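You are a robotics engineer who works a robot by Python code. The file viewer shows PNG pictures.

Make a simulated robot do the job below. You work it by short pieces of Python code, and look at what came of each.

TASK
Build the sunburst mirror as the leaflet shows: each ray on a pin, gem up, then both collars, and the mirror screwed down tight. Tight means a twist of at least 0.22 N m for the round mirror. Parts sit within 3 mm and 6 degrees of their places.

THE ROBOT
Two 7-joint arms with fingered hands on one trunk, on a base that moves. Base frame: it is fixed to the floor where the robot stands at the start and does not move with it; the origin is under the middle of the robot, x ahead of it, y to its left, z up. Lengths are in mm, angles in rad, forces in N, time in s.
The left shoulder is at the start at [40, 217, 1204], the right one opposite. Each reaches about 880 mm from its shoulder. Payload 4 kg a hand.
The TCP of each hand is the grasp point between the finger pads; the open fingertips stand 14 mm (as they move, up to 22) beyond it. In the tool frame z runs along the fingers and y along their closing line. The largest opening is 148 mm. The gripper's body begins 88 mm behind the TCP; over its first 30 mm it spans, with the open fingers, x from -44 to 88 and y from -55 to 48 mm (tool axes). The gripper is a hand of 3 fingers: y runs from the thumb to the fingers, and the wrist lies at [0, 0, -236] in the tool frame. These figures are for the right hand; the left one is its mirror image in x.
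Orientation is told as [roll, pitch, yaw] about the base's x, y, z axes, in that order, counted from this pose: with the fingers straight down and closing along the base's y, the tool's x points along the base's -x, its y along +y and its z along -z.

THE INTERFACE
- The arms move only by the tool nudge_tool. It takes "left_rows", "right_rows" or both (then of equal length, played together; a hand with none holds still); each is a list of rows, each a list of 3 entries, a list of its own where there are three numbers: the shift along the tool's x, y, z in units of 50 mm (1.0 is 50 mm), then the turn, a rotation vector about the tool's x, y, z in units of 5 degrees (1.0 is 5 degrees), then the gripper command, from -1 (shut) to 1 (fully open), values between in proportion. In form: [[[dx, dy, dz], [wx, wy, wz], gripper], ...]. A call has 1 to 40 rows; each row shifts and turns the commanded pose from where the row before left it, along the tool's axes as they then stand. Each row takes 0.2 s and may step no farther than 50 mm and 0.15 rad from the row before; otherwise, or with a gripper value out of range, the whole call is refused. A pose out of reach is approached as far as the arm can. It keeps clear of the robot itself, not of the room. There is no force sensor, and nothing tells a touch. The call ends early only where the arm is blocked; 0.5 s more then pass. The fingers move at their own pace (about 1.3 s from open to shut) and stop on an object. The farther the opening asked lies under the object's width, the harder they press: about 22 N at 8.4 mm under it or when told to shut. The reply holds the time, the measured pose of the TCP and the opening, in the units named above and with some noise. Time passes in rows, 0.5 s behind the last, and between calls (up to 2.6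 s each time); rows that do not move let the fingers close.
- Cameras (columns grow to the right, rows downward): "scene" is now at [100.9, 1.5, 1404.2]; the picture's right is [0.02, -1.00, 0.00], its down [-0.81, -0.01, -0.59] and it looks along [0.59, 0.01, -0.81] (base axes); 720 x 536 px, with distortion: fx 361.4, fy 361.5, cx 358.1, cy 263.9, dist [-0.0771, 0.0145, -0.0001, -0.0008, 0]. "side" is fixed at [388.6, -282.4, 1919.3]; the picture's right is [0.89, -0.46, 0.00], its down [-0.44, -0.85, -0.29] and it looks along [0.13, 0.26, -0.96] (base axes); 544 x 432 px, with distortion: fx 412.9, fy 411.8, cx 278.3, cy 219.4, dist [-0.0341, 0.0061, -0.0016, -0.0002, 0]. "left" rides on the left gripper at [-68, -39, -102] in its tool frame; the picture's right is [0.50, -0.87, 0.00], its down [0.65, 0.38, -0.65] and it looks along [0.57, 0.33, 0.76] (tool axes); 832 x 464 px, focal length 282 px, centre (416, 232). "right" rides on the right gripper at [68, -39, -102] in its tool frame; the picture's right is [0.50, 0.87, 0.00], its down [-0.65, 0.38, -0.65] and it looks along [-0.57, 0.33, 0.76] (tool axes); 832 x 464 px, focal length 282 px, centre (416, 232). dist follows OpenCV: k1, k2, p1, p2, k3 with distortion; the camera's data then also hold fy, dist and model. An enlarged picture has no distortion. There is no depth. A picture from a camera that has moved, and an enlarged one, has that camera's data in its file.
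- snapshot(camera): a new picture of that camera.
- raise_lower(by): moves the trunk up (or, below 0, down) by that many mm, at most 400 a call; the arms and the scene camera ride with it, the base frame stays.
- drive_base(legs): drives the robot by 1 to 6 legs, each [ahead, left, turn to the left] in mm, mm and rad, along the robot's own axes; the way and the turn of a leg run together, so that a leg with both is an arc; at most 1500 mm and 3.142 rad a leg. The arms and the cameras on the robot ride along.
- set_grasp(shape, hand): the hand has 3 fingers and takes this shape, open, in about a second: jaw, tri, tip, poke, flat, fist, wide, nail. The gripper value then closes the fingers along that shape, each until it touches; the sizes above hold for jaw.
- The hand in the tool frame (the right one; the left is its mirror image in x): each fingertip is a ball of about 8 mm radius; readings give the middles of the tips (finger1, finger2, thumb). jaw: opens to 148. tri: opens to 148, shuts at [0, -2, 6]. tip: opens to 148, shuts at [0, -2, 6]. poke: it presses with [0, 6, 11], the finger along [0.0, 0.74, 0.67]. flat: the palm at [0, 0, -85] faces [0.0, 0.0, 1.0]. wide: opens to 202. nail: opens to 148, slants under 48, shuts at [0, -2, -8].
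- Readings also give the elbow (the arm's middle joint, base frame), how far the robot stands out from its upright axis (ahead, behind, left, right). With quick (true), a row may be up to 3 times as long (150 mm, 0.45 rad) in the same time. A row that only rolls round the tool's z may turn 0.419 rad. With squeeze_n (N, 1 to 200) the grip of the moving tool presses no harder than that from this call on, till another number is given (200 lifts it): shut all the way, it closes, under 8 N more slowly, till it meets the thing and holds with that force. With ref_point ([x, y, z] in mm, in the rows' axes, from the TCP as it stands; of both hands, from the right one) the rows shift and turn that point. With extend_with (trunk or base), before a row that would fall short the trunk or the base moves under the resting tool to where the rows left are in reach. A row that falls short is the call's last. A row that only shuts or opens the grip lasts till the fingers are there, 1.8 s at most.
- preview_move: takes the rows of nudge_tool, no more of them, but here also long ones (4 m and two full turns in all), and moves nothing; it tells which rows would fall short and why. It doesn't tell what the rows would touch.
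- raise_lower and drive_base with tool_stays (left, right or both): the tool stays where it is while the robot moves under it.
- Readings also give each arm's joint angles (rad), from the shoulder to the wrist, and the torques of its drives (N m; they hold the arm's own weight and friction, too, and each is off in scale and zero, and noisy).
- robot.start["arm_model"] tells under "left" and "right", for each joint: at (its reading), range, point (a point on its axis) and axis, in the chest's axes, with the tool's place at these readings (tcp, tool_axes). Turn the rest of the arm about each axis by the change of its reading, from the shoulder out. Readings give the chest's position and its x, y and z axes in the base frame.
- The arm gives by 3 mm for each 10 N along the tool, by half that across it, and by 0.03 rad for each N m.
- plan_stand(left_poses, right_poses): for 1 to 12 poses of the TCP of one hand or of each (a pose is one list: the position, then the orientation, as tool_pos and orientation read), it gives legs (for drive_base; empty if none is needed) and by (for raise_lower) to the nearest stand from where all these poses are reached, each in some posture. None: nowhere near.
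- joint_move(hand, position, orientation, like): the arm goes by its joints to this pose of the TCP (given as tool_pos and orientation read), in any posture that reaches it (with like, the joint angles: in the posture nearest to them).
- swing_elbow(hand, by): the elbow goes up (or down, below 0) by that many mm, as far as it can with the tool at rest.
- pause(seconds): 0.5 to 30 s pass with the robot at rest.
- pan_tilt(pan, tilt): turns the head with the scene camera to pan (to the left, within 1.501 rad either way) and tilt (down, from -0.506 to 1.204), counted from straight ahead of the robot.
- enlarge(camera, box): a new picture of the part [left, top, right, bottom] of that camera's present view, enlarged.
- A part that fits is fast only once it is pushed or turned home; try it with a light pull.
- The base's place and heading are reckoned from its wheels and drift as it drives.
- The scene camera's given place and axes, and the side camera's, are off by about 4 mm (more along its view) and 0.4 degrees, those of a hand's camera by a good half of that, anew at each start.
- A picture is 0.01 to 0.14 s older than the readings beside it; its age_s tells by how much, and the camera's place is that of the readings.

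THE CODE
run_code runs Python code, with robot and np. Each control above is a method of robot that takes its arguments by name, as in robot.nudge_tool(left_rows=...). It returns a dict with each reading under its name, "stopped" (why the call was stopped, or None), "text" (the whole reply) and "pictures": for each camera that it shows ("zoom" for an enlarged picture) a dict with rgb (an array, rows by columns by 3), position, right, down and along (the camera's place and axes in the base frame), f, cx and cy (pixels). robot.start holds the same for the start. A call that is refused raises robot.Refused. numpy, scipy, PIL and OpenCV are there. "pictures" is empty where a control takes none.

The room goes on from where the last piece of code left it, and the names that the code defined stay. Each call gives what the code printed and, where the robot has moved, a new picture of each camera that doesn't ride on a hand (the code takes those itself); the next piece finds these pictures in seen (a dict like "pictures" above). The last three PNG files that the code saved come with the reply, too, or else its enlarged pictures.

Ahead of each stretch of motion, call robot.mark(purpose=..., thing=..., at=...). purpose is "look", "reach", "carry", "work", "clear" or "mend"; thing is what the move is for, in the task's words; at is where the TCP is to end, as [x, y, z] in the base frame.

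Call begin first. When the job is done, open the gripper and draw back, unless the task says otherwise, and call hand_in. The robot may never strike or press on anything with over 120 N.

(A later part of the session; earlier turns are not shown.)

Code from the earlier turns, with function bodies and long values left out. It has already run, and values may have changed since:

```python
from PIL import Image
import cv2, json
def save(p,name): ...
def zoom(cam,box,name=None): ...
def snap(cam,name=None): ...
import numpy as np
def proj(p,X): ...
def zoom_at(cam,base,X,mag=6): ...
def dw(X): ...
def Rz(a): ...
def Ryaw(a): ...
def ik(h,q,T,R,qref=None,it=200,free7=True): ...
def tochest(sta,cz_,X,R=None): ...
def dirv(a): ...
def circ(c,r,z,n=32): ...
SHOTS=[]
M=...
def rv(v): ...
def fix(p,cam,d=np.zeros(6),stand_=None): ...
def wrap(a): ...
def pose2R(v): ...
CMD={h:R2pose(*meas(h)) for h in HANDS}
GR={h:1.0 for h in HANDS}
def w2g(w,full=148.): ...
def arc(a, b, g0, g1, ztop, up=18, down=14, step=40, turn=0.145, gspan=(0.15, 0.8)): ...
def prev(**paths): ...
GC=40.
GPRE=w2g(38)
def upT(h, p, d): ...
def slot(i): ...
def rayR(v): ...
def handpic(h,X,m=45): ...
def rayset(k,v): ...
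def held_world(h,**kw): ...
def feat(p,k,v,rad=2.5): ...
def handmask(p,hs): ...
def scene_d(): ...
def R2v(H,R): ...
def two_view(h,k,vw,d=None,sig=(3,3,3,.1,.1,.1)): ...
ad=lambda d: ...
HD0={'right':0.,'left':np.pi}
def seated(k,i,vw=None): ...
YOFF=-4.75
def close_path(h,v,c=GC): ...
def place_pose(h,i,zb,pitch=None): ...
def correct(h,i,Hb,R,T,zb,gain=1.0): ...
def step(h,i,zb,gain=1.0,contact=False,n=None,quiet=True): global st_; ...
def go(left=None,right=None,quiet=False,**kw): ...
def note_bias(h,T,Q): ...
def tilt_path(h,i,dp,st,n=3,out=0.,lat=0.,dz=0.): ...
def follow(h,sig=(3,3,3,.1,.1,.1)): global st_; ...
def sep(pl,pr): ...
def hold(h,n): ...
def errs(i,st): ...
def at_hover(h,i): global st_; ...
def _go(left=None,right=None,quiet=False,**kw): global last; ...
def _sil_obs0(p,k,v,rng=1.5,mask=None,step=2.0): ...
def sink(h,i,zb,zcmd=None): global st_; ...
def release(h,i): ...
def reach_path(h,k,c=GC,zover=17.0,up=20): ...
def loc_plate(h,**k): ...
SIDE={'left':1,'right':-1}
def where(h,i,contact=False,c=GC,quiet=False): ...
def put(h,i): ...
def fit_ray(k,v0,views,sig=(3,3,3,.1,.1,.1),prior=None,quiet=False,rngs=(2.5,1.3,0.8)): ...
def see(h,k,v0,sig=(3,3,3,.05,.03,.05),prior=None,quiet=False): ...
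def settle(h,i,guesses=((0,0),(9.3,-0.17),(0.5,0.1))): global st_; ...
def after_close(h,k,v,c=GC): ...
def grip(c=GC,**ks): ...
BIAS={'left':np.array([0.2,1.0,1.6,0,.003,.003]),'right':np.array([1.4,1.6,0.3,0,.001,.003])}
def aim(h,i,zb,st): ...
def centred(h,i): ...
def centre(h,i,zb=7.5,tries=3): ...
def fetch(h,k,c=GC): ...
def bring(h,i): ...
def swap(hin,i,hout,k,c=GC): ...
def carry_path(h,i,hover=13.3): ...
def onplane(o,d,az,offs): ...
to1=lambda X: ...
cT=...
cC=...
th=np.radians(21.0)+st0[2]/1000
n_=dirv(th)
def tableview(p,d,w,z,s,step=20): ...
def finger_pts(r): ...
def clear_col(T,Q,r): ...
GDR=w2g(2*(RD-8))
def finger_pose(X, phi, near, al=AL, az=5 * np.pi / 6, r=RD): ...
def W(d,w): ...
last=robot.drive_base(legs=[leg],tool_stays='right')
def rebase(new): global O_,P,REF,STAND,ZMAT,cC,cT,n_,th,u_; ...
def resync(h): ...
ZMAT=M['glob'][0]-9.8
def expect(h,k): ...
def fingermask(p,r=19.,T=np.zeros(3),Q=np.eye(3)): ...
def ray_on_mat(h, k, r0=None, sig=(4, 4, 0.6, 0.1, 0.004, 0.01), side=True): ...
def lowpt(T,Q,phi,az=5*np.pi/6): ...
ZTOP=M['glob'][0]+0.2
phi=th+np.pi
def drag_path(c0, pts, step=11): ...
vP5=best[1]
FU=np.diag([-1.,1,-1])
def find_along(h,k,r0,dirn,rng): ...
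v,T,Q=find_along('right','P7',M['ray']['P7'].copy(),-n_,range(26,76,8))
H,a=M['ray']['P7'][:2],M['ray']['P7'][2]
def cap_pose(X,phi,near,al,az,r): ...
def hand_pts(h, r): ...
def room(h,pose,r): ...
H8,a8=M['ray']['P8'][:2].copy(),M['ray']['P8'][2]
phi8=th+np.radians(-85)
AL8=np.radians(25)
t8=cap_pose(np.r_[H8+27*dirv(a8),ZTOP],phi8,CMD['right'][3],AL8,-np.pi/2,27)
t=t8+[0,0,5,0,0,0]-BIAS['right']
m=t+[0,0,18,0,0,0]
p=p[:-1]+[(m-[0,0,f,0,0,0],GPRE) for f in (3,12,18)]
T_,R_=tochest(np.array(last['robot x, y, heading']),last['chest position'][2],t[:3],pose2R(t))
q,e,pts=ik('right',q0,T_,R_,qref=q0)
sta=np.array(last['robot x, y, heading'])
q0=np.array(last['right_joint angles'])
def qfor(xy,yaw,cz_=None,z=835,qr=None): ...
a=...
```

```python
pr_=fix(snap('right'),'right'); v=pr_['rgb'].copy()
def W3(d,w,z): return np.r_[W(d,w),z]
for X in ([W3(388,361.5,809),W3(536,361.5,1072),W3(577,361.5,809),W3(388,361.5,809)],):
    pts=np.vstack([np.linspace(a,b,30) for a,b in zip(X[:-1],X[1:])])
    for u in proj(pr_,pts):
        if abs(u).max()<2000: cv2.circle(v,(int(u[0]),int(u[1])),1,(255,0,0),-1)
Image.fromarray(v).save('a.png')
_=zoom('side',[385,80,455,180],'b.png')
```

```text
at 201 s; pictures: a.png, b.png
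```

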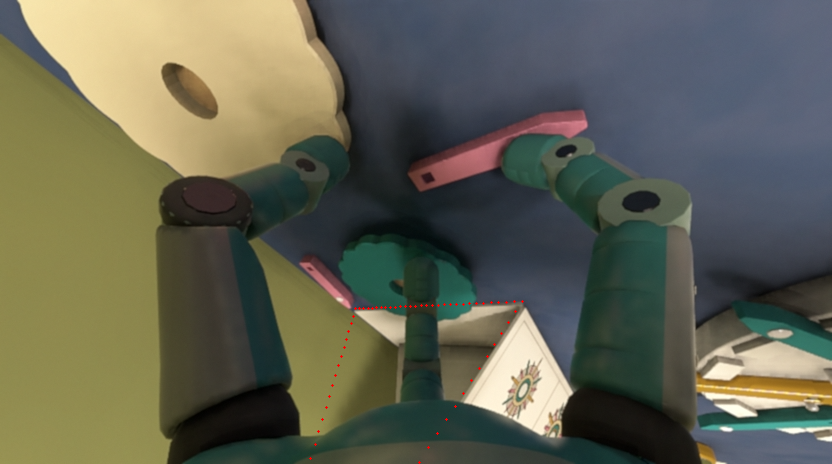

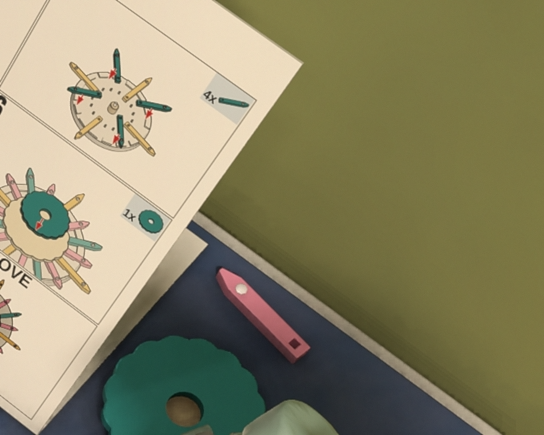

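```python
import inspect
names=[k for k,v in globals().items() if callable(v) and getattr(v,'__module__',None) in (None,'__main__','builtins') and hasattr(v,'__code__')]
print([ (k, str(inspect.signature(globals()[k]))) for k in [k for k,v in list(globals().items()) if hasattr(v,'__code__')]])
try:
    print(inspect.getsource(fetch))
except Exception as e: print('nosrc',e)
print(CMD,GR,BIAS)
p=snap('scene','s.png')
p=snap('side','sd.png')
p=snap('right','r.png')
```

```text
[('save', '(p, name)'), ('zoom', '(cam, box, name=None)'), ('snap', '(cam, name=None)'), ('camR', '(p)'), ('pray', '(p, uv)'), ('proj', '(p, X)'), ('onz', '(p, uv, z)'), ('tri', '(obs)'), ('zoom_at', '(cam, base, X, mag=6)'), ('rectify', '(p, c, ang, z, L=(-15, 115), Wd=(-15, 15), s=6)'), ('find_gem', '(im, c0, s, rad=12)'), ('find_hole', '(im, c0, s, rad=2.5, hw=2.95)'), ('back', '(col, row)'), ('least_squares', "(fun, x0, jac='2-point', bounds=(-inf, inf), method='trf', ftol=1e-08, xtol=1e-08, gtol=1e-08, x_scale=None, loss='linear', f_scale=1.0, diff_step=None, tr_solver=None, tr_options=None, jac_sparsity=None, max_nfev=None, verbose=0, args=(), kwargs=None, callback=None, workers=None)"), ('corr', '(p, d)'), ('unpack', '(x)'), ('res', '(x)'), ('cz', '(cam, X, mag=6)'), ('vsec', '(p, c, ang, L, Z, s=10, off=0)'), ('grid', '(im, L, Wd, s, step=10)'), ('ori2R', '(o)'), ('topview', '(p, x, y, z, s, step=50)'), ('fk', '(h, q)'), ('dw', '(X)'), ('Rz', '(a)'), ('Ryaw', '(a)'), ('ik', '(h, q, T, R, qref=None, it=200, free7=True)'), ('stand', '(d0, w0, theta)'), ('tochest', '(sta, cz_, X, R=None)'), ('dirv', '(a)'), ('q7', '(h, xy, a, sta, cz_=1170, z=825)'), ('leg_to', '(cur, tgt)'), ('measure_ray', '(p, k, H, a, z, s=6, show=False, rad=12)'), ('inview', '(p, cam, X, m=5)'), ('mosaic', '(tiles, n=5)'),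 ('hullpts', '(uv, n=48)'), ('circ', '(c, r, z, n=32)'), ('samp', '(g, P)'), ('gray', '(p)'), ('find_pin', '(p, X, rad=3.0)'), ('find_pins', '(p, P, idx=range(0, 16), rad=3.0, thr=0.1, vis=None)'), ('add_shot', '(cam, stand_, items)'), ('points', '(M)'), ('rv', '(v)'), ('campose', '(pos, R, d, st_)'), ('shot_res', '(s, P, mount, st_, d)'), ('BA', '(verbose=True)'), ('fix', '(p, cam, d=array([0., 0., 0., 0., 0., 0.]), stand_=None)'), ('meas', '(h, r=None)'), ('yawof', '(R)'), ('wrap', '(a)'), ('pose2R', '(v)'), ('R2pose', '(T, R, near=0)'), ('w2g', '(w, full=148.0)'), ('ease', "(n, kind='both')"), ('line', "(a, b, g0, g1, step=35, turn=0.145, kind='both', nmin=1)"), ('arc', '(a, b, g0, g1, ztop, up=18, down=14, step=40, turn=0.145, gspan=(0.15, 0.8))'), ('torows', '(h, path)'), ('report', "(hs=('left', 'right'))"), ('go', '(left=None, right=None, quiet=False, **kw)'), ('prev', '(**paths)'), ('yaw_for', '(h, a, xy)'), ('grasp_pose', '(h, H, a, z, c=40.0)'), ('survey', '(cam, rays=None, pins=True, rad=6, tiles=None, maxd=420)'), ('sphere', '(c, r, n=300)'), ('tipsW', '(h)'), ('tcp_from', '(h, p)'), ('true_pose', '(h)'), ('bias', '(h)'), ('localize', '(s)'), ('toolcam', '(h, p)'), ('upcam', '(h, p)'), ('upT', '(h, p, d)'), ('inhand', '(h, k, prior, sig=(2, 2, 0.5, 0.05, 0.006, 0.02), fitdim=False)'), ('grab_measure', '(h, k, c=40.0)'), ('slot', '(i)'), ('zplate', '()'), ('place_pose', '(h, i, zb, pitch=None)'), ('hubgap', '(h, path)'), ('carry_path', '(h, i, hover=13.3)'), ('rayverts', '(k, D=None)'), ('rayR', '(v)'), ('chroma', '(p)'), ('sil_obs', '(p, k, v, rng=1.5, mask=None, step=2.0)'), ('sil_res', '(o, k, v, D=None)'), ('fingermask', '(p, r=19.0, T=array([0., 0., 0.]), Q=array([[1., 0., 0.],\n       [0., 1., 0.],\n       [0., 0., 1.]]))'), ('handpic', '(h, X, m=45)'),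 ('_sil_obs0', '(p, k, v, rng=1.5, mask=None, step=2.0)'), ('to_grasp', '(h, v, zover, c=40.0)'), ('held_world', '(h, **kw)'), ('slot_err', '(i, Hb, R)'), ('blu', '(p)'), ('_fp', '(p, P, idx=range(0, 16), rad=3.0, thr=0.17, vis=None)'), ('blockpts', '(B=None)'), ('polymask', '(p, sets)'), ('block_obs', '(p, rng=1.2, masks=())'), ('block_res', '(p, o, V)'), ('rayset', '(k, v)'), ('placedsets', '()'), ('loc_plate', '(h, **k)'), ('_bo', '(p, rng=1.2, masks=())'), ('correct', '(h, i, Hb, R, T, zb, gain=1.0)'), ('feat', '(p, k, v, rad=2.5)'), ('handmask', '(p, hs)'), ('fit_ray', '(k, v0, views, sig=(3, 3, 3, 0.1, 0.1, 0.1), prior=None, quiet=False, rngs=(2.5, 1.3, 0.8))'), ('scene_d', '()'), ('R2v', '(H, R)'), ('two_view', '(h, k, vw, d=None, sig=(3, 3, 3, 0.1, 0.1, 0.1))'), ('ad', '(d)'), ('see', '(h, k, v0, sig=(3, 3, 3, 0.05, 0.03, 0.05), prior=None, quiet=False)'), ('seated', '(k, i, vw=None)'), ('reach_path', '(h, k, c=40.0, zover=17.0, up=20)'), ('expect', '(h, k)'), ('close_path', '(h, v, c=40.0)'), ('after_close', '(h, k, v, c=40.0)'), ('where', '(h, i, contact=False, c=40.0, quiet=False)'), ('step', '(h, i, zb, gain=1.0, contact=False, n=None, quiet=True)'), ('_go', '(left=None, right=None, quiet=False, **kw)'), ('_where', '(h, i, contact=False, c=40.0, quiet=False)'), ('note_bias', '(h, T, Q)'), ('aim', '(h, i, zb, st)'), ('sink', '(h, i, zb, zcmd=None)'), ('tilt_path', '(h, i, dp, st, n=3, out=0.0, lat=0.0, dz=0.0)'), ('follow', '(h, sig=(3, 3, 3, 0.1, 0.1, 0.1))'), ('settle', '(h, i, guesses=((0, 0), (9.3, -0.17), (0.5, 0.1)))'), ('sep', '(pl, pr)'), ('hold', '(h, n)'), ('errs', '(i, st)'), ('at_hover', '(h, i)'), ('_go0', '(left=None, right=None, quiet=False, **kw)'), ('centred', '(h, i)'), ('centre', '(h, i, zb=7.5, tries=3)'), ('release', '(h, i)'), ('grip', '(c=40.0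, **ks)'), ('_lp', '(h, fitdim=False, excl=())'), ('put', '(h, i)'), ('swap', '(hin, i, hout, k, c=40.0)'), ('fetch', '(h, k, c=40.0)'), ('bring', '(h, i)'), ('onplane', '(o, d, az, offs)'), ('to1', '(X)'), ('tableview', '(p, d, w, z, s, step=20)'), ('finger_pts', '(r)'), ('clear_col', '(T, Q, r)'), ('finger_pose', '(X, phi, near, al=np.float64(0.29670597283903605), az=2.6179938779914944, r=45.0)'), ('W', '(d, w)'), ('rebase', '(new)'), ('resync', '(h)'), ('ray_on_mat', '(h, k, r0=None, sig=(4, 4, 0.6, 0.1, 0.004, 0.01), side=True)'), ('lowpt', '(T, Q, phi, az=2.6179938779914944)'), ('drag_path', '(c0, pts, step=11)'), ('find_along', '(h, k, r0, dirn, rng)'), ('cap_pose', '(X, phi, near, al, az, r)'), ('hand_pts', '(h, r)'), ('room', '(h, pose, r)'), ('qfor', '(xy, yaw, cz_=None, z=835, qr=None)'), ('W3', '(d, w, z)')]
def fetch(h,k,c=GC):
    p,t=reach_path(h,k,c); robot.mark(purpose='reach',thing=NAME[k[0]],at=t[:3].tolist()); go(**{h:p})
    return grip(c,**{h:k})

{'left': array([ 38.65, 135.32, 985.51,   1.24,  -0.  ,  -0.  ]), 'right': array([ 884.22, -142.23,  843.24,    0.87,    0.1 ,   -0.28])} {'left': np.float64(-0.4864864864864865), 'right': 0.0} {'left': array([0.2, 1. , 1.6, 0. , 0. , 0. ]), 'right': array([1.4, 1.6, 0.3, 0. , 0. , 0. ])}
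at 201 s; pictures: s.png, sd.png, r.png
```

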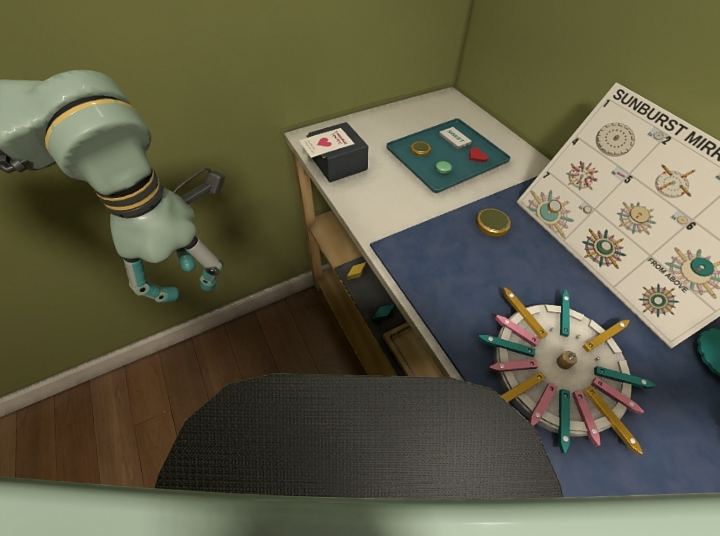

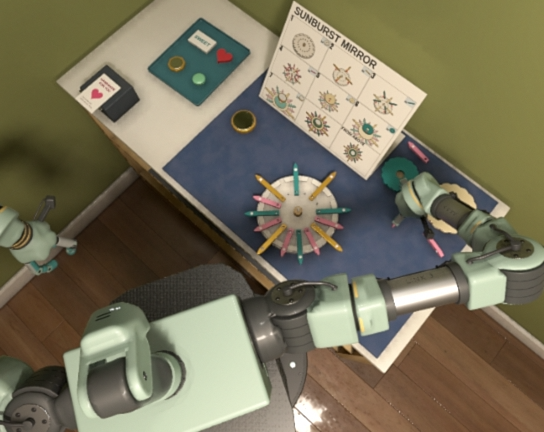

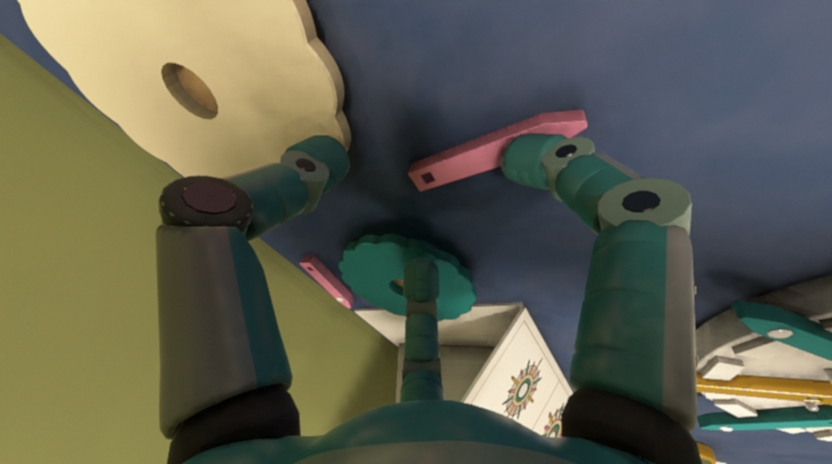

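```python
h='right'
p,t=reach_path(h,'P7')
for v,g in p:
    r=8+(g+1)/2*148/2
    X=v[:3]+finger_pts(r)@(pose2R(v)@FU).T
    print(dw(v)[0].round(0),v[2].round(1),np.degrees(v[3:]).round(0),round(g,2),'low',round(X[:,2].min()-10.5-ZMAT,1),room(h,v,r))
print(prev(right=p))
save(snap('right'),'r.png')
```

```text
[390. 219.] 847.2 [ 50.   6. -16.] 0.0 low 10.1 {'wall': 195, 'leaflet': 81, 'teal': 9.6, 'cream': 9.4}
[390. 219.] 854.2 [ 50.   6. -16.] 0.0 low 17.1 {'wall': 195, 'leaflet': 82, 'teal': 16.5, 'cream': 16.4}
[390. 219.] 863.2 [ 50.   6. -16.] 0.0 low 26.1 {'wall': 195, 'leaflet': 82, 'teal': 25.4, 'cream': 25.4}
[389. 219.] 863.5 [ 52.   6. -16.] 0.0 low 26.6 {'wall': 194, 'leaflet': 82, 'teal': 25.2, 'cream': 26.1}
[388. 219.] 864.0 [ 58.   5. -15.] 0.0 low 27.7 {'wall': 191, 'leaflet': 81, 'teal': 24.9, 'cream': 27.4}
[386. 218.] 864.8 [ 66.   5. -14.] -0.01 low 29.6 {'wall': 187, 'leaflet': 81, 'teal': 25.5, 'cream': 28.9}
[384. 218.] 865.6 [ 74.   5. -14.] -0.07 low 32.1 {'wall': 185, 'leaflet': 84, 'teal': 28.2, 'cream': 29.9}
[382. 218.] 866.2 [ 81.   4. -13.] -0.13 low 34.5 {'wall': 184, 'leaflet': 88, 'teal': 32.6, 'cream': 31.0}
[380. 217.] 866.2 [ 89.   4. -12.] -0.2 low 36.2 {'wall': 184, 'leaflet': 94, 'teal': 37.6, 'cream': 32.0}
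[378. 217.] 866.2 [ 97.   4. -11.] -0.26 low 37.8 {'wall': 184, 'leaflet': 100, 'teal': 43.2, 'cream': 33.7}
[376. 217.] 866.2 [105.   4. -10.] -0.33 low 39.2 {'wall': 185, 'leaflet': 107, 'teal': 45.8, 'cream': 36.1}
[375. 217.] 866.2 [113.   3.  -9.] -0.39 low 39.7 {'wall': 187, 'leaflet': 114, 'teal': 43.8, 'cream': 39.0}
[373. 216.] 866.2 [121.   3.  -9.] -0.45 low 39.7 {'wall': 187, 'leaflet': 121, 'teal': 42.7, 'cream': 42.3}
[371. 216.] 866.2 [129.   3.  -8.] -0.49 low 39.7 {'wall': 179, 'leaflet': 119, 'teal': 41.9, 'cream': 42.5}
[369. 216.] 866.2 [137.   2.  -7.] -0.49 low 39.7 {'wall': 172, 'leaflet': 113, 'teal': 41.1, 'cream': 41.1}
[367. 216.] 866.2 [145.   2.  -6.] -0.49 low 39.9 {'wall': 166, 'leaflet': 108, 'teal': 40.9, 'cream': 39.9}
[365. 215.] 866.2 [153.   2.  -5.] -0.49 low 40.2 {'wall': 162, 'leaflet': 105, 'teal': 41.4, 'cream': 38.9}
[363. 215.] 866.2 [161.   1.  -4.] -0.49 low 40.5 {'wall': 160, 'leaflet': 102, 'teal': 42.6, 'cream': 38.1}
[361. 215.] 863.2 [169.   1.  -4.] -0.49 low 37.9 {'wall': 159, 'leaflet': 100, 'teal': 42.6, 'cream': 35.5}
[360. 214.] 859.2 [176.   1.  -3.] -0.49 low 34.4 {'wall': 159, 'leaflet': 100, 'teal': 43.0, 'cream': 32.7}
[358. 214.] 855.2 [184.   1.  -2.] -0.49 low 30.8 {'wall': 162, 'leaflet': 100, 'teal': 44.7, 'cream': 30.1}
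[356. 214.] 851.1 [192.   0.  -1.] -0.49 low 27.3 {'wall': 166, 'leaflet': 98, 'teal': 47.7, 'cream': 27.6}
[355. 214.] 848.4 [198.   0.  -0.] -0.49 low 24.9 {'wall': 169, 'leaflet': 92, 'teal': 50.4, 'cream': 26.2}
[354. 214.] 843.1 [200.  -0.  -0.] -0.49 low 19.6 {'wall': 171, 'leaflet': 88, 'teal': 50.5, 'cream': 22.9}
[354. 214.] 833.1 [200.  -0.  -0.] -0.49 low 9.6 {'wall': 171, 'leaflet': 87, 'teal': 47.5, 'cream': 16.8}
[354. 214.] 827.1 [200.  -0.  -0.] -0.49 low 3.6 {'wall': 171, 'leaflet': 86, 'teal': 46.5, 'cream': 14.5}
[354. 214.] 825.1 [200.  -0.  -0.] -0.49 low 1.6 {'wall': 171, 'leaflet': 86, 'teal': 46.2, 'cream': 13.9}
every row is in reach
right fingertips at the last pose, as now bent (base frame): [[900.0, -166.0, 820.0], [826.0, -193.0, 820.0], [839.0, -115.0, 820.0]]
at 201 s; pictures: scene, side, r.png
```

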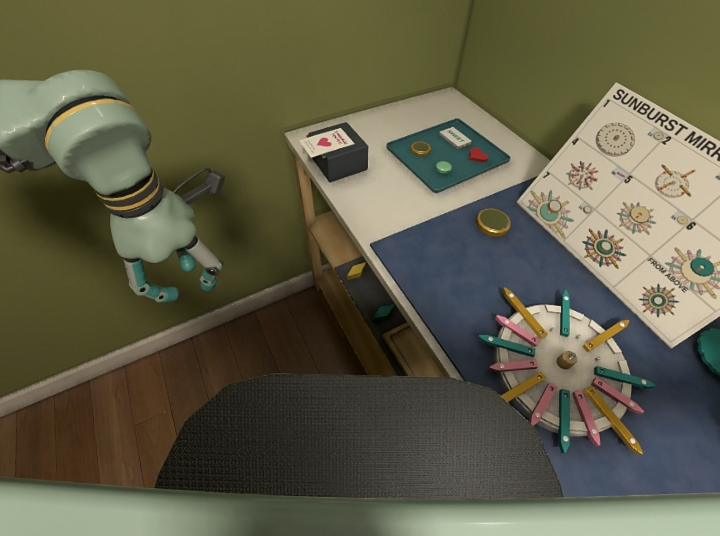

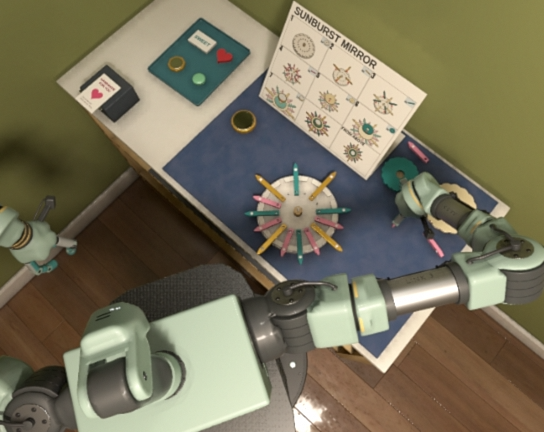

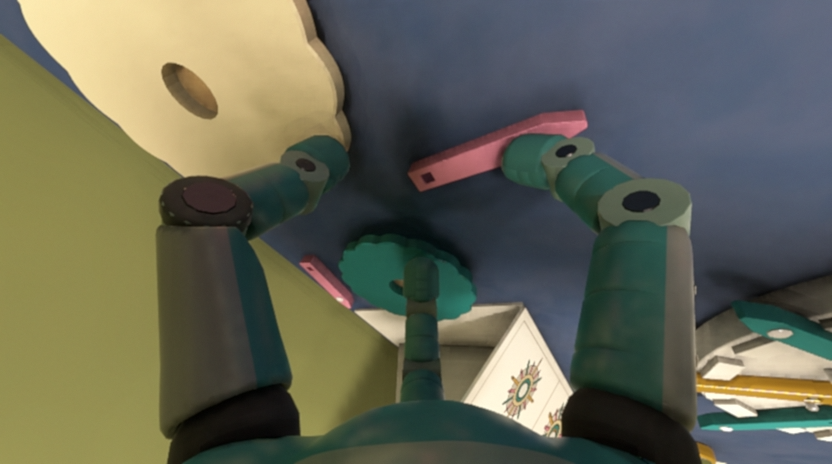

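```python
im=fetch('right','P7'); Image.fromarray(im).save('a.png')
p,t=carry_path('right',4); print(len(p))
for v,g in p[::3]: print(dw(v)[0].round(0),v[2].round(1),np.degrees(v[3:]).round(0),room('right',v,14))
```

```text
right t=207 [ 855.1 -156.8  825.4] yaw 200.2 err [2.6 2.5 0.3] [-0.  4.  7.] w 37.7 q [ 0.46  1.83 -1.28  1.81 -1.7   0.85 -0.75]
 in hand P7 [-37.84  -3.58  -6.53] hd 0.33 pitch -0.03 roll 2.3 ([61], [0.03], [0.18, 2.99])
 in hand P7 [-34.35  -2.18  -5.43] hd -1.95 pitch -0.19 roll 0.4 ([94], [0.05], [0.1, 0.26])
  tips [[16.6, 10.5, 5.2], [-13.5, 9.2, 4.3], [0.1, -16.8, 6.8]] w 20.7 read z over mat 14.8 15.5
19
[352. 212.] 828.2 [201.  -0.  -0.] {'wall': 173, 'leaflet': 88, 'teal': 52.9, 'cream': 24.0}
[348. 220.] 849.7 [198.  -0.  -0.] {'wall': 175, 'leaflet': 88, 'teal': 57.3, 'cream': 40.0}
[321. 280.] 866.5 [176.   0.  -0.] {'wall': 193, 'leaflet': 76, 'teal': 70.7, 'cream': 101.5}
[290. 348.] 866.5 [152.   0.  -0.] {'wall': 228, 'leaflet': 83, 'teal': 103.7, 'cream': 170.4}
[259. 416.] 866.5 [128.   1.  -0.] {'wall': 276, 'leaflet': 107, 'teal': 151.2, 'cream': 249.4}
[228. 483.] 862.6 [104.   1.  -0.] {'wall': 331, 'leaflet': 130, 'teal': 202.7, 'cream': 320.0}
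[207. 528.] 857.5 [88.  1. -0.] {'wall': 355, 'leaflet': 148, 'teal': 238.4, 'cream': 357.2}
at 209 s; pictures: scene, side, a.png
```

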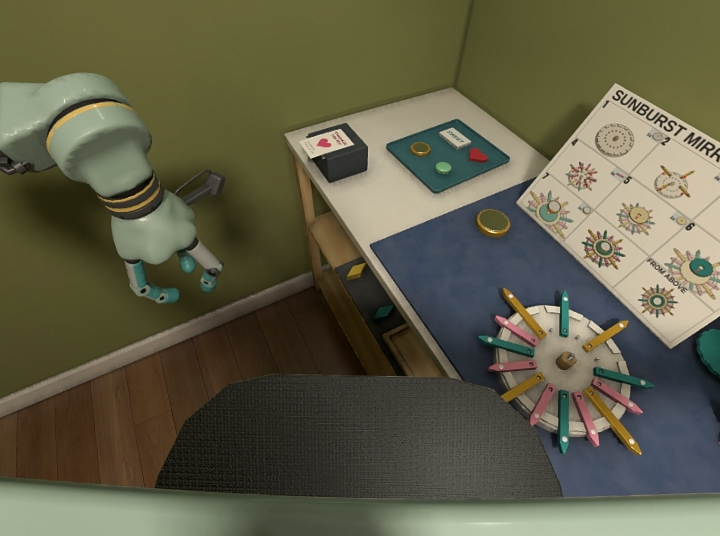

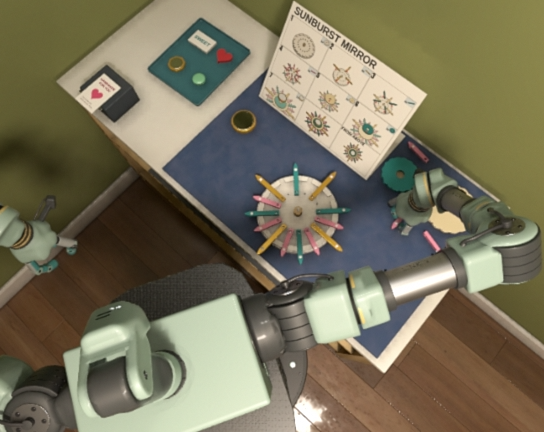

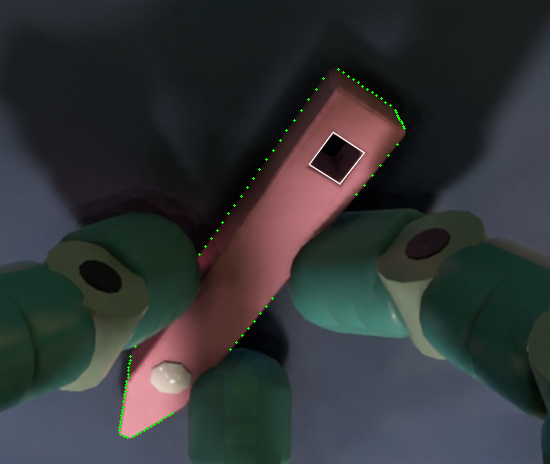

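```python
bring('right',4); at_hover('right',4); print(fit_ray.q, loc_plate.txt)
Image.fromarray(fit_ray.vis[0][:,130:720]).save('a.png'); Image.fromarray(loc_plate.vis).save('b.png')
```

```text
right t=214 [609.3  88.6 859.4] yaw 88.1 err [1.7 1.3 1.9] [ 3. -1.  3.] w 19.9 q [ 0.8   1.03 -0.91  2.03 -2.64  2.09  1.58]
 in hand P7 [-34.52  -2.89  -5.39] hd -1.56 pitch -0.32 roll -0.9 ([95], [0.09], [0.15, 0.5])
 slot 4: along 0.76 lat -0.95 | lat at rim -0.67 | dyaw 0.39 | bottom over plate 16.14 (rim 16.64) pitch 0.7 roll -1.0
([95], [0.09], [0.15, 0.5])  loc d [-0.1  0.6  0.2 -0.3 -1.   1.1] feat 9 bad {} blocks 49 med 0.04
at 214 s; pictures: scene, side, a.png, b.png
```

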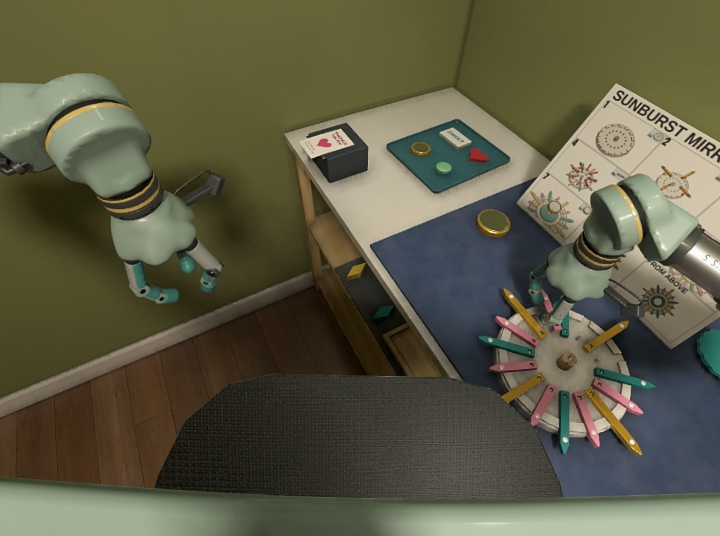

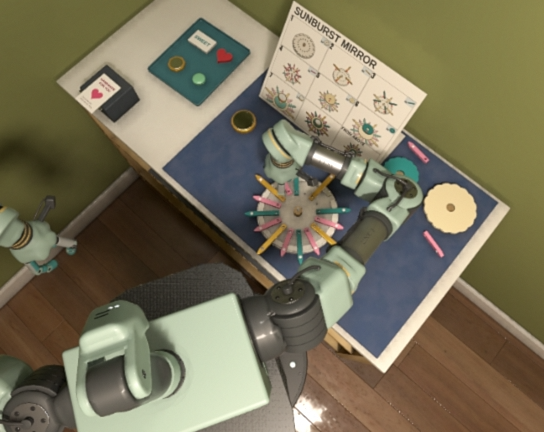

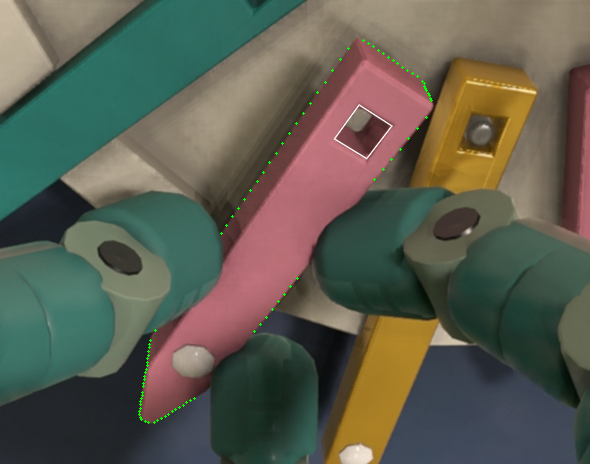

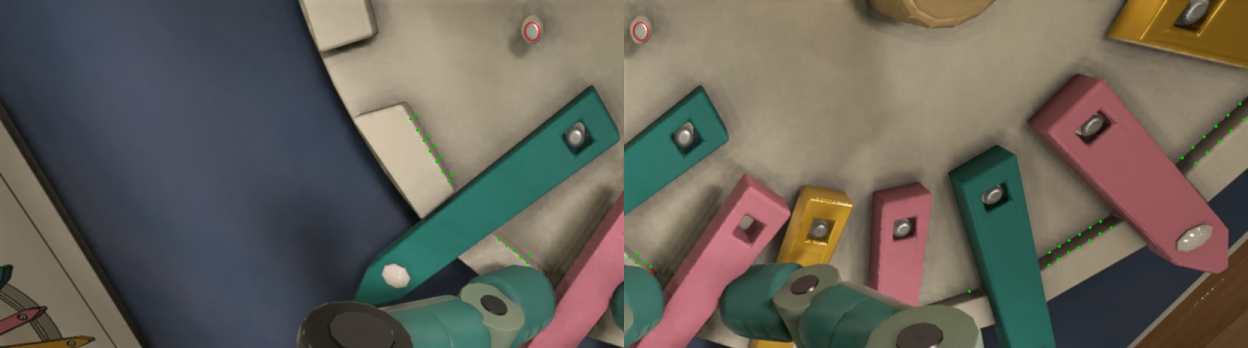

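```python
print([np.round(j['range'],2).tolist() for j in robot.start['arm_model']['right']['joints']] if 'joints' in robot.start['arm_model']['right'] else robot.start['arm_model']['right'])
print(last['right_elbow'],last['chest position'])
h='right'; ok=centre(h,4); im=fit_ray.vis[0]; print('centred',ok)
if ok: ok=release(h,4); im=settle.vis[0]
Image.fromarray(im[:,130:720]).save('a.png'); print(last['right_joint angles'])
```

```text
{'at': [1.59191, 0.70791, -1.33273, 2.08567, -2.22879, 2.22844, 2.16979], 'range': [[-1.15192, 2.96706], [-0.40143, 2.56563], [-2.56563, 2.56563], [0.03491, 2.51327], [-2.86234, 2.86234], [-2.86234, 2.86234], [-3.00197, 3.00197]], 'point': [[34.3, -146.5, 1.0], [34.3, -216.7, 1.0], [117.5, -287.9, 3.1], [330.4, -432.0, 15.7], [374.7, -352.5, 38.6], [407.0, -170.6, 78.3], [407.4, -170.6, 23.3]], 'axis': [[0.0, -1.0, -0.0001], [0.0258, 0.0001, -0.9997], [0.7595, -0.6502, 0.0196], [-0.1785, -0.1793, 0.9675], [0.1705, 0.9627, 0.2099], [-0.4842, 0.7152, -0.504], [0.0084, 0.0003, -1.0]], 'slides': [False, False, False, False, False, False, False], 'tcp': [408.9, -170.6, -157.4], 'tool_axes': [[-1.0, -0.0003, -0.0084], [-0.0003, 1.0, 0.0003], [0.0084, 0.0003, -1.0]]}
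[764.6, -150.1, 1070.6] [218.8, -265.0, 1202.9]
 in hand P7 [-34.42  -3.25  -4.9 ] hd -1.04 pitch -1.05 roll -1.4 ([94], [0.06], [0.19, 0.49])
 slot 4: along -0.42 lat -0.04 | lat at rim 0.24 | dyaw 0.40 | bottom over plate 6.80 (rim 6.66) pitch -0.2 roll -1.5
  cmd [-0.66 -0.48 -8.64] got [-1.11 -1.   -9.93]
centred True
 settled ([117, 54], [0.05, 0.06], [0.27, 0.12, 0.24, 0.11])
 slot 4: along -0.03 lat 0.52 | lat at rim -0.17 | dyaw -0.97 | bottom over plate -0.34 (rim -0.17) pitch 0.2 roll 0.8
 SEATED
[0.773, 1.019, -0.906, 2.021, -2.653, 2.068, 1.599]
at 216 s; pictures: scene, side, a.png
```

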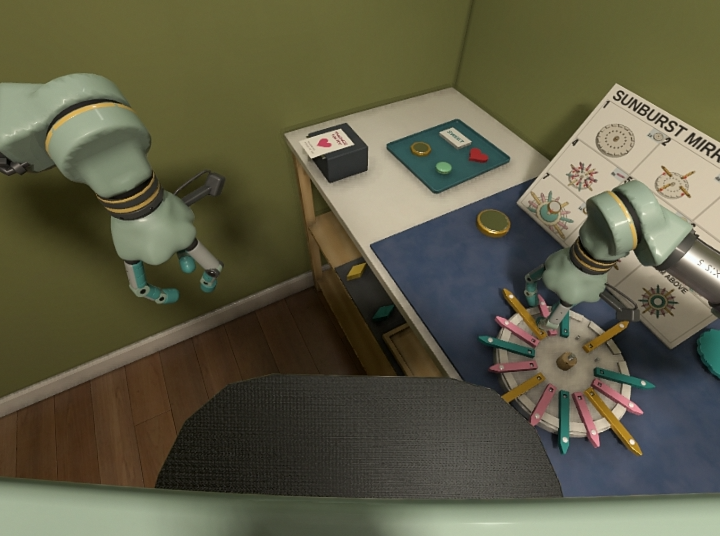

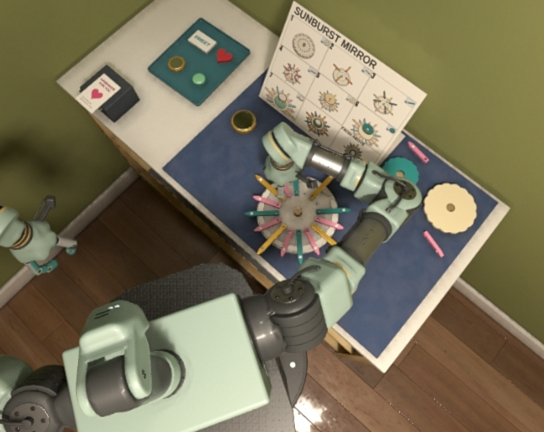

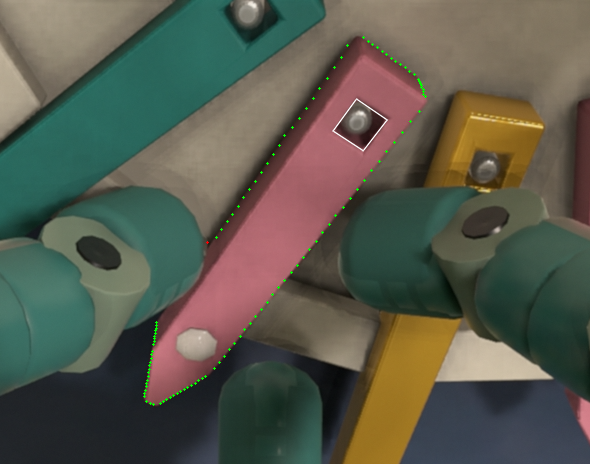

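```python
print(vP5, dw(vP5), np.degrees(vP5[3:]), H8,a8)
aP=vP5[3]; R_=rayR(np.r_[0,0,0,aP,0,np.pi/2]); print(R_.round(2))
v5=np.r_[vP5[:2]+9.8*R_[:2,2],ZMAT+6.45,aP,0,np.pi/2]; print(dw(v5))
ps=fix(snap('side'),'side'); pz=fix(zoom_at('side',ps,np.array([np.r_[v5[:2],810],np.r_[cC[:2],830]]).mean(0)[None],4),'side')
im=pz['rgb'].copy(); X=rayset('P5',v5); cv2.polylines(im,[cv2.convexHull(np.round(proj(pz,X)).astype(np.int32))],True,(0,255,0),1)
cv2.polylines(im,[np.round(proj(pz,circ(cC,74,830.4,64))).astype(np.int32)],True,(255,0,0),1)
Image.fromarray(im).save('a.png')
mid=v5[:2]-4.8*R_[:2,2]
for c in (22,26,30,34,40):
    for r in (22,24,27):
        y=aP+np.pi; T=np.r_[mid+c*dirv(aP)-Rz(y)[:2,1]*(-4.0),ZMAT+15.5]
        print(c,r,clear_col(T,Rz(y),r),end=' | ')
    print()
```

```text
[ 896.47 -228.72  814.78   -1.52    0.     -1.57] [[371.78 133.34]] [-87.14   0.   -90.22] [1018.13  -37.39] 1.7472432407744725
[[ 0.05  0.   -1.  ]
 [-1.    0.   -0.05]
 [ 0.    1.    0.  ]]
[[362.4 136.2]]
22 22 {'teal': 113.3, 'cream': -4.4} | 22 24 {'teal': 112.8, 'cream': -5.3} | 22 27 {'teal': 112.0, 'cream': -6.4} | 
26 22 {'teal': 116.9, 'cream': -2.2} | 26 24 {'teal': 116.4, 'cream': -3.1} | 26 27 {'teal': 115.6, 'cream': -4.3} | 
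30 22 {'teal': 120.5, 'cream': 0.3} | 30 24 {'teal': 120.0, 'cream': -0.7} | 30 27 {'teal': 119.3, 'cream': -2.1} | 
34 22 {'teal': 124.2, 'cream': 3.0} | 34 24 {'teal': 123.7, 'cream': 1.9} | 34 27 {'teal': 122.9, 'cream': 0.5} | 
40 22 {'teal': 129.6, 'cream': 7.1} | 40 24 {'teal': 129.1, 'cream': 6.1} | 40 27 {'teal': 128.3, 'cream': 4.7} |
at 216 s; pictures: a.png
```

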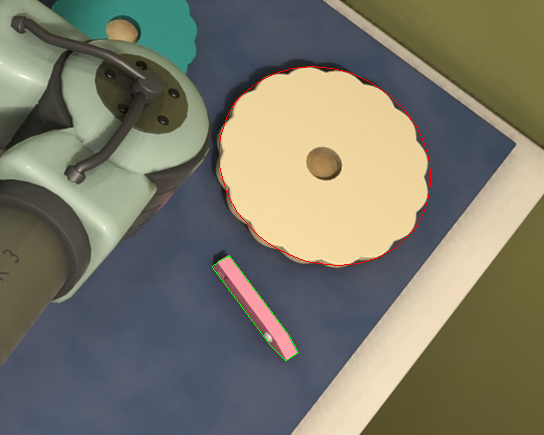

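```python
def yaw_for(h,a,xy):
    y=a+HD0[h]
    sta=np.array(last['robot x, y, heading']); q0=np.array(last[h+'_joint angles'])
    T,R=tochest(sta,last['chest position'][2],[xy[0],xy[1],830],Ryaw(CMD[h][3]))
    q,e,_=ik(h,q0,T,R,qref=q0); sg=-1 if h=='right' else 1
    v=wrap(q[6]+sg*(y-CMD[h][3])); return CMD[h][3]+sg*(v-q[6]),v,e
def to_grasp(h,v,zover,c=GC):
    dy=wrap(v[3]-HD0[h]); cpt=v[:3]+c*rayR(v)[:,0]
    d=np.r_[cpt[:2]-Rz(dy)[:2,1]*YOFF,cpt[2]-9.8+zover]
    return CMD[h]+np.r_[Rz(CMD[h][3])@d,dy,0,0]
h='right'; HD0[h]=np.pi; SIDE[h]=1
y=aP+np.pi; y=CMD[h][3]+wrap(y-CMD[h][3]); G32=w2g(32)
hov=np.r_[mid+45*dirv(aP)-Rz(y)[:2,1]*(-6.0),ZMAT+36,y,0,0]-BIAS[h]
p=arc(CMD[h],hov,GR[h],G32,880,up=22,step=40,gspan=(0.2,0.6))
for v,g in p: print(dw(v)[0].round(0),v[2].round(1),np.degrees(v[3]).round(0),'hub',np.linalg.norm(v[:2]-M['glob'][2:4]).round(),room(h,v,24))
print(prev(right=p)); save(snap('right'),'r.png')
```

```text
[206. 528.] 853.2 88.0 hub 92.0 {'wall': 354, 'leaflet': 141, 'teal': 234.5, 'cream': 353.9}
[206. 528.] 860.9 88.0 hub 92.0 {'wall': 354, 'leaflet': 144, 'teal': 236.7, 'cream': 355.4}
[206. 528.] 870.8 88.0 hub 92.0 {'wall': 354, 'leaflet': 149, 'teal': 239.8, 'cream': 357.5}
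[210. 516.] 872.1 88.0 hub 82.0 {'wall': 350, 'leaflet': 146, 'teal': 229.5, 'cream': 345.8}
[218. 492.] 874.7 88.0 hub 66.0 {'wall': 342, 'leaflet': 141, 'teal': 209.3, 'cream': 322.5}
[230. 456.] 878.5 89.0 hub 57.0 {'wall': 330, 'leaflet': 132, 'teal': 180.4, 'cream': 288.2}
[241. 419.] 880.0 89.0 hub 71.0 {'wall': 318, 'leaflet': 123, 'teal': 152.7, 'cream': 253.7}
[253. 383.] 880.0 89.0 hub 99.0 {'wall': 306, 'leaflet': 113, 'teal': 128.0, 'cream': 219.2}
[265. 347.] 880.0 90.0 hub 132.0 {'wall': 295, 'leaflet': 106, 'teal': 108.2, 'cream': 185.2}
[276. 310.] 880.0 90.0 hub 167.0 {'wall': 283, 'leaflet': 111, 'teal': 95.1, 'cream': 152.3}
[288. 274.] 880.0 91.0 hub 203.0 {'wall': 271, 'leaflet': 126, 'teal': 89.9, 'cream': 121.5}
[300. 238.] 880.0 91.0 hub 240.0 {'wall': 259, 'leaflet': 138, 'teal': 93.1, 'cream': 94.1}
[311. 201.] 880.0 92.0 hub 277.0 {'wall': 247, 'leaflet': 154, 'teal': 104.0, 'cream': 72.3}
[323. 165.] 868.0 92.0 hub 315.0 {'wall': 235, 'leaflet': 173, 'teal': 114.5, 'cream': 47.9}
[335. 129.] 856.1 92.0 hub 352.0 {'wall': 224, 'leaflet': 195, 'teal': 124.0, 'cream': 30.0}
[342. 105.] 848.1 93.0 hub 377.0 {'wall': 216, 'leaflet': 212, 'teal': 134.7, 'cream': 23.5}
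[346.  92.] 844.1 93.0 hub 390.0 {'wall': 212, 'leaflet': 222, 'teal': 140.9, 'cream': 22.4}
every row is in reach
right fingertips at the last pose, as now bent (base frame): [[878.0, -293.0, 840.0], [876.0, -255.0, 839.0], [910.0, -273.0, 839.0]]
at 216 s; pictures: scene, side, r.png
```

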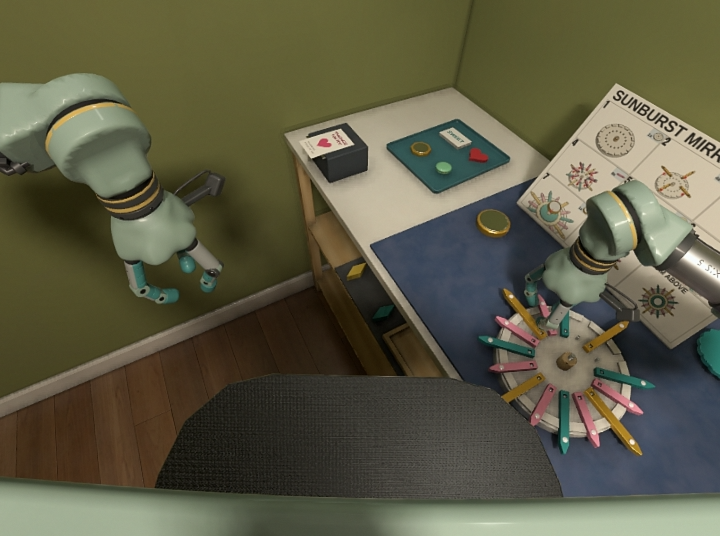

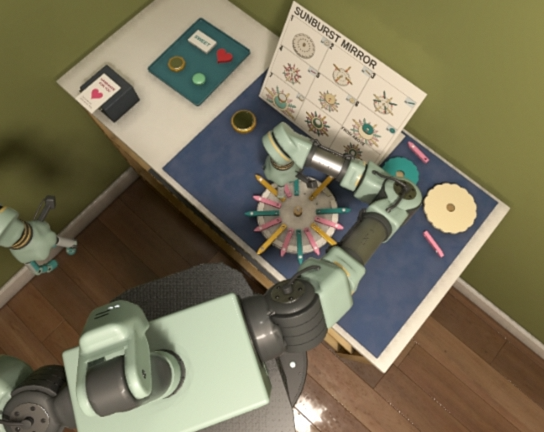

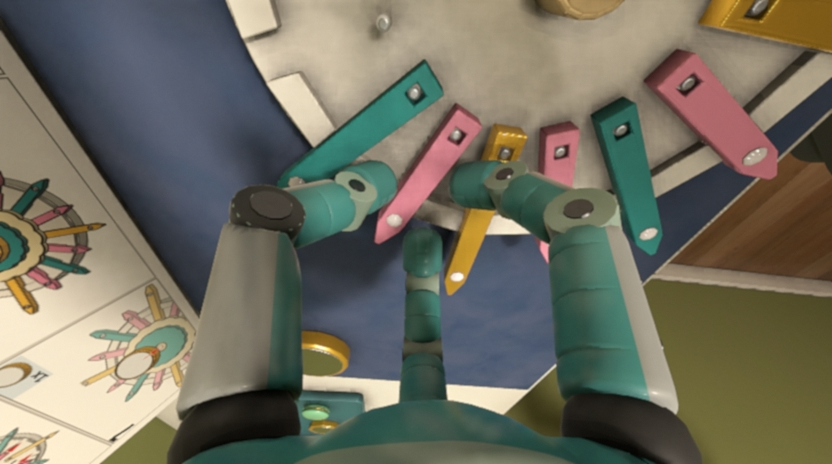

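```python
n=len(SHOTS); dM=loc_plate(h); del SHOTS[n:]
MIRPIC=[fix(zoom('right',[250,310,390,388]),'right',dM)]
robot.mark(purpose='mend',thing='pink ray',at=hov[:3].tolist()); go(right=p)
T,Q=upT(h,snap(h),np.zeros(6)); pp=fix(handpic(h,(rayset('P5',v5)-T)@Q,25),h)
v=fit_ray('P5',v5,[(pp,fingermask(pp,24,T,Q))],(4,4,.6,.1,.004,.02),rngs=(4,2.5,1.3,.8)); print(v-v5,fit_ray.q,dw(v),np.degrees(v[3:]))
print('tcp',dw(T),T[2]-ZMAT)
Image.fromarray(fit_ray.vis[0]).save('a.png'); save(MIRPIC[0],'b.png'); save(snap('right'),'r.png')
```

```text
right t=220 [ 889.6 -274.6  847. ] yaw 92.7 err [3.3 1.2 2.9] [-3.  2.  5.] w 30.8 q [ 0.56  2.01 -1.62  1.74 -1.32  0.66  0.69]
[-0.76  0.11 -0.35  0.    0.    0.01] ([116], [0.03], []) [[361.72 136.55]] [-87.06   0.04  90.44]
tcp [[349.82  93.48]] 37.49116724511748
at 220 s; pictures: scene, side, a.png, b.png, r.png
```

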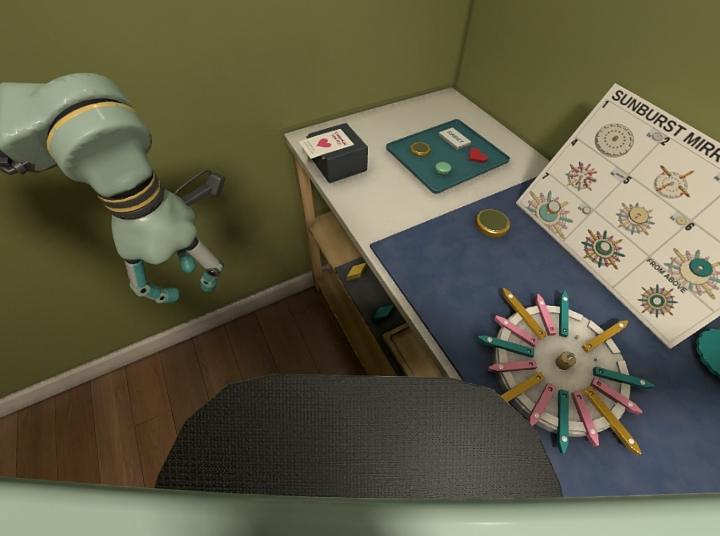

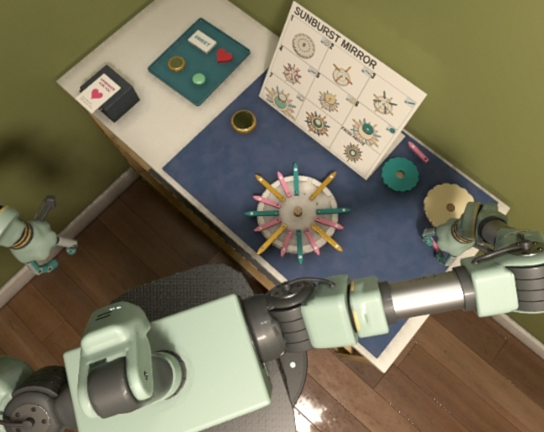

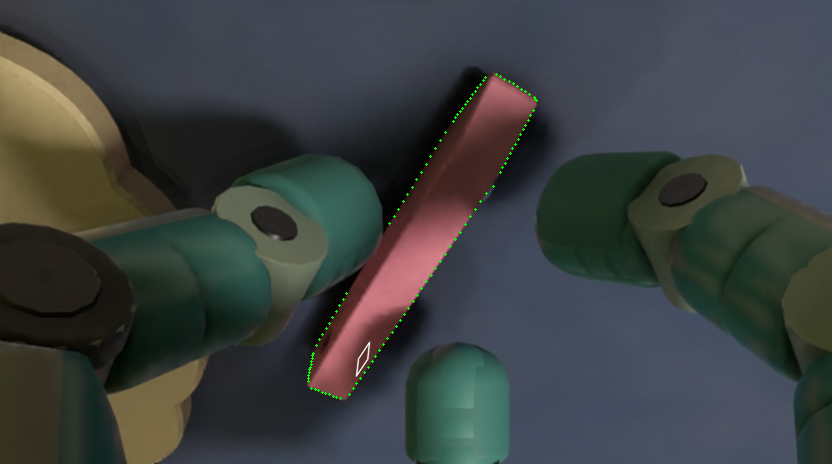

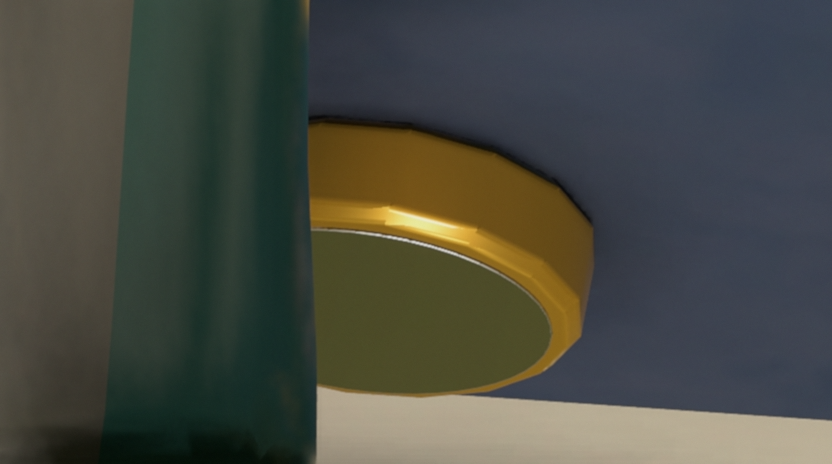

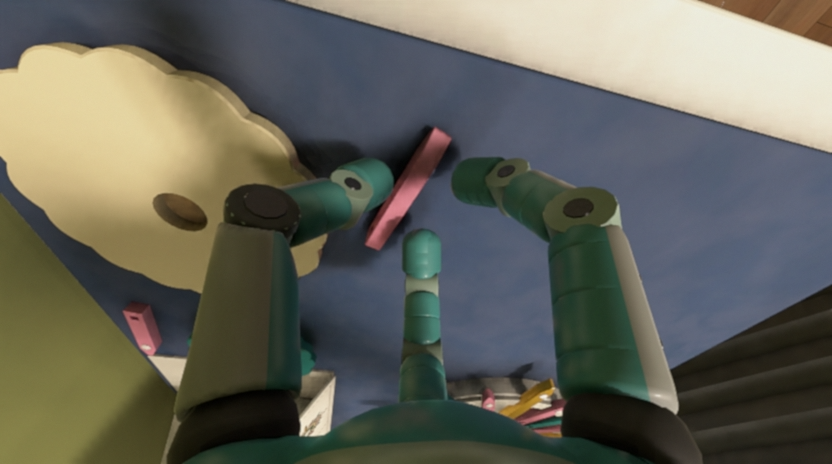

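```python
v5=v.copy(); aP=v5[3]; R_=rayR(v5); mid=v5[:2]-4.8*R_[:2,2]
ey=Rz(CMD[h][3])[:2,1]
t=CMD[h].copy(); t[:3]+=np.r_[mid+45*dirv(aP)+5.3*ey,ZMAT+15.6]-T; print((t-CMD[h])[:3], clear_col(T+(t-CMD[h])[:3],Q,24))
m=t.copy(); m[2]=CMD[h][2]-6; G14=w2g(14)
robot.mark(purpose='mend',thing='pink ray',at=t[:3].tolist())
go(right=[(m,G32),(t+[0,0,6,0,0,0],G32),(t+[0,0,1.5,0,0,0],G32),(t,G32),(t,G32),(t,G14)],squeeze_n=2)
print(last['right_fingertips'],last['right_width'])
T,Q=upT(h,snap(h),np.zeros(6)); pp=fix(handpic(h,(rayset('P5',v5)-T)@Q,20),h)
v=fit_ray('P5',v5,[(pp,fingermask(pp,16,T,Q))],(4,4,.6,.1,.004,.1),rngs=(4,2.5,1.3,.8)); print(v-v5,fit_ray.q,dw(v),np.degrees(v[3:]),T[2]-ZMAT)
Image.fromarray(fit_ray.vis[0]).save('a.png')
```

```text
[ -1.59  -0.4  -21.89] {'teal': 134.1, 'cream': 11.1}
right t=222 [ 885.9 -273.9  823.6] yaw 92.7 err [1.2 2.3 1.4] [-3. -0.  5.] w 16.1 q [ 0.6   1.96 -1.68  1.72 -1.35  0.62  0.74]
[[12.5, 8.0, 6.4], [-13.4, 6.9, 5.9], [0.4, -15.6, 5.9]] 16.1
[-1.94  1.81  0.82 -0.02 -0.    0.02] ([86], [0.05], []) [[360.51 138.91]] [-88.11  -0.03  91.36] 16.398571724479098
at 222 s; pictures: scene, side, a.png
```

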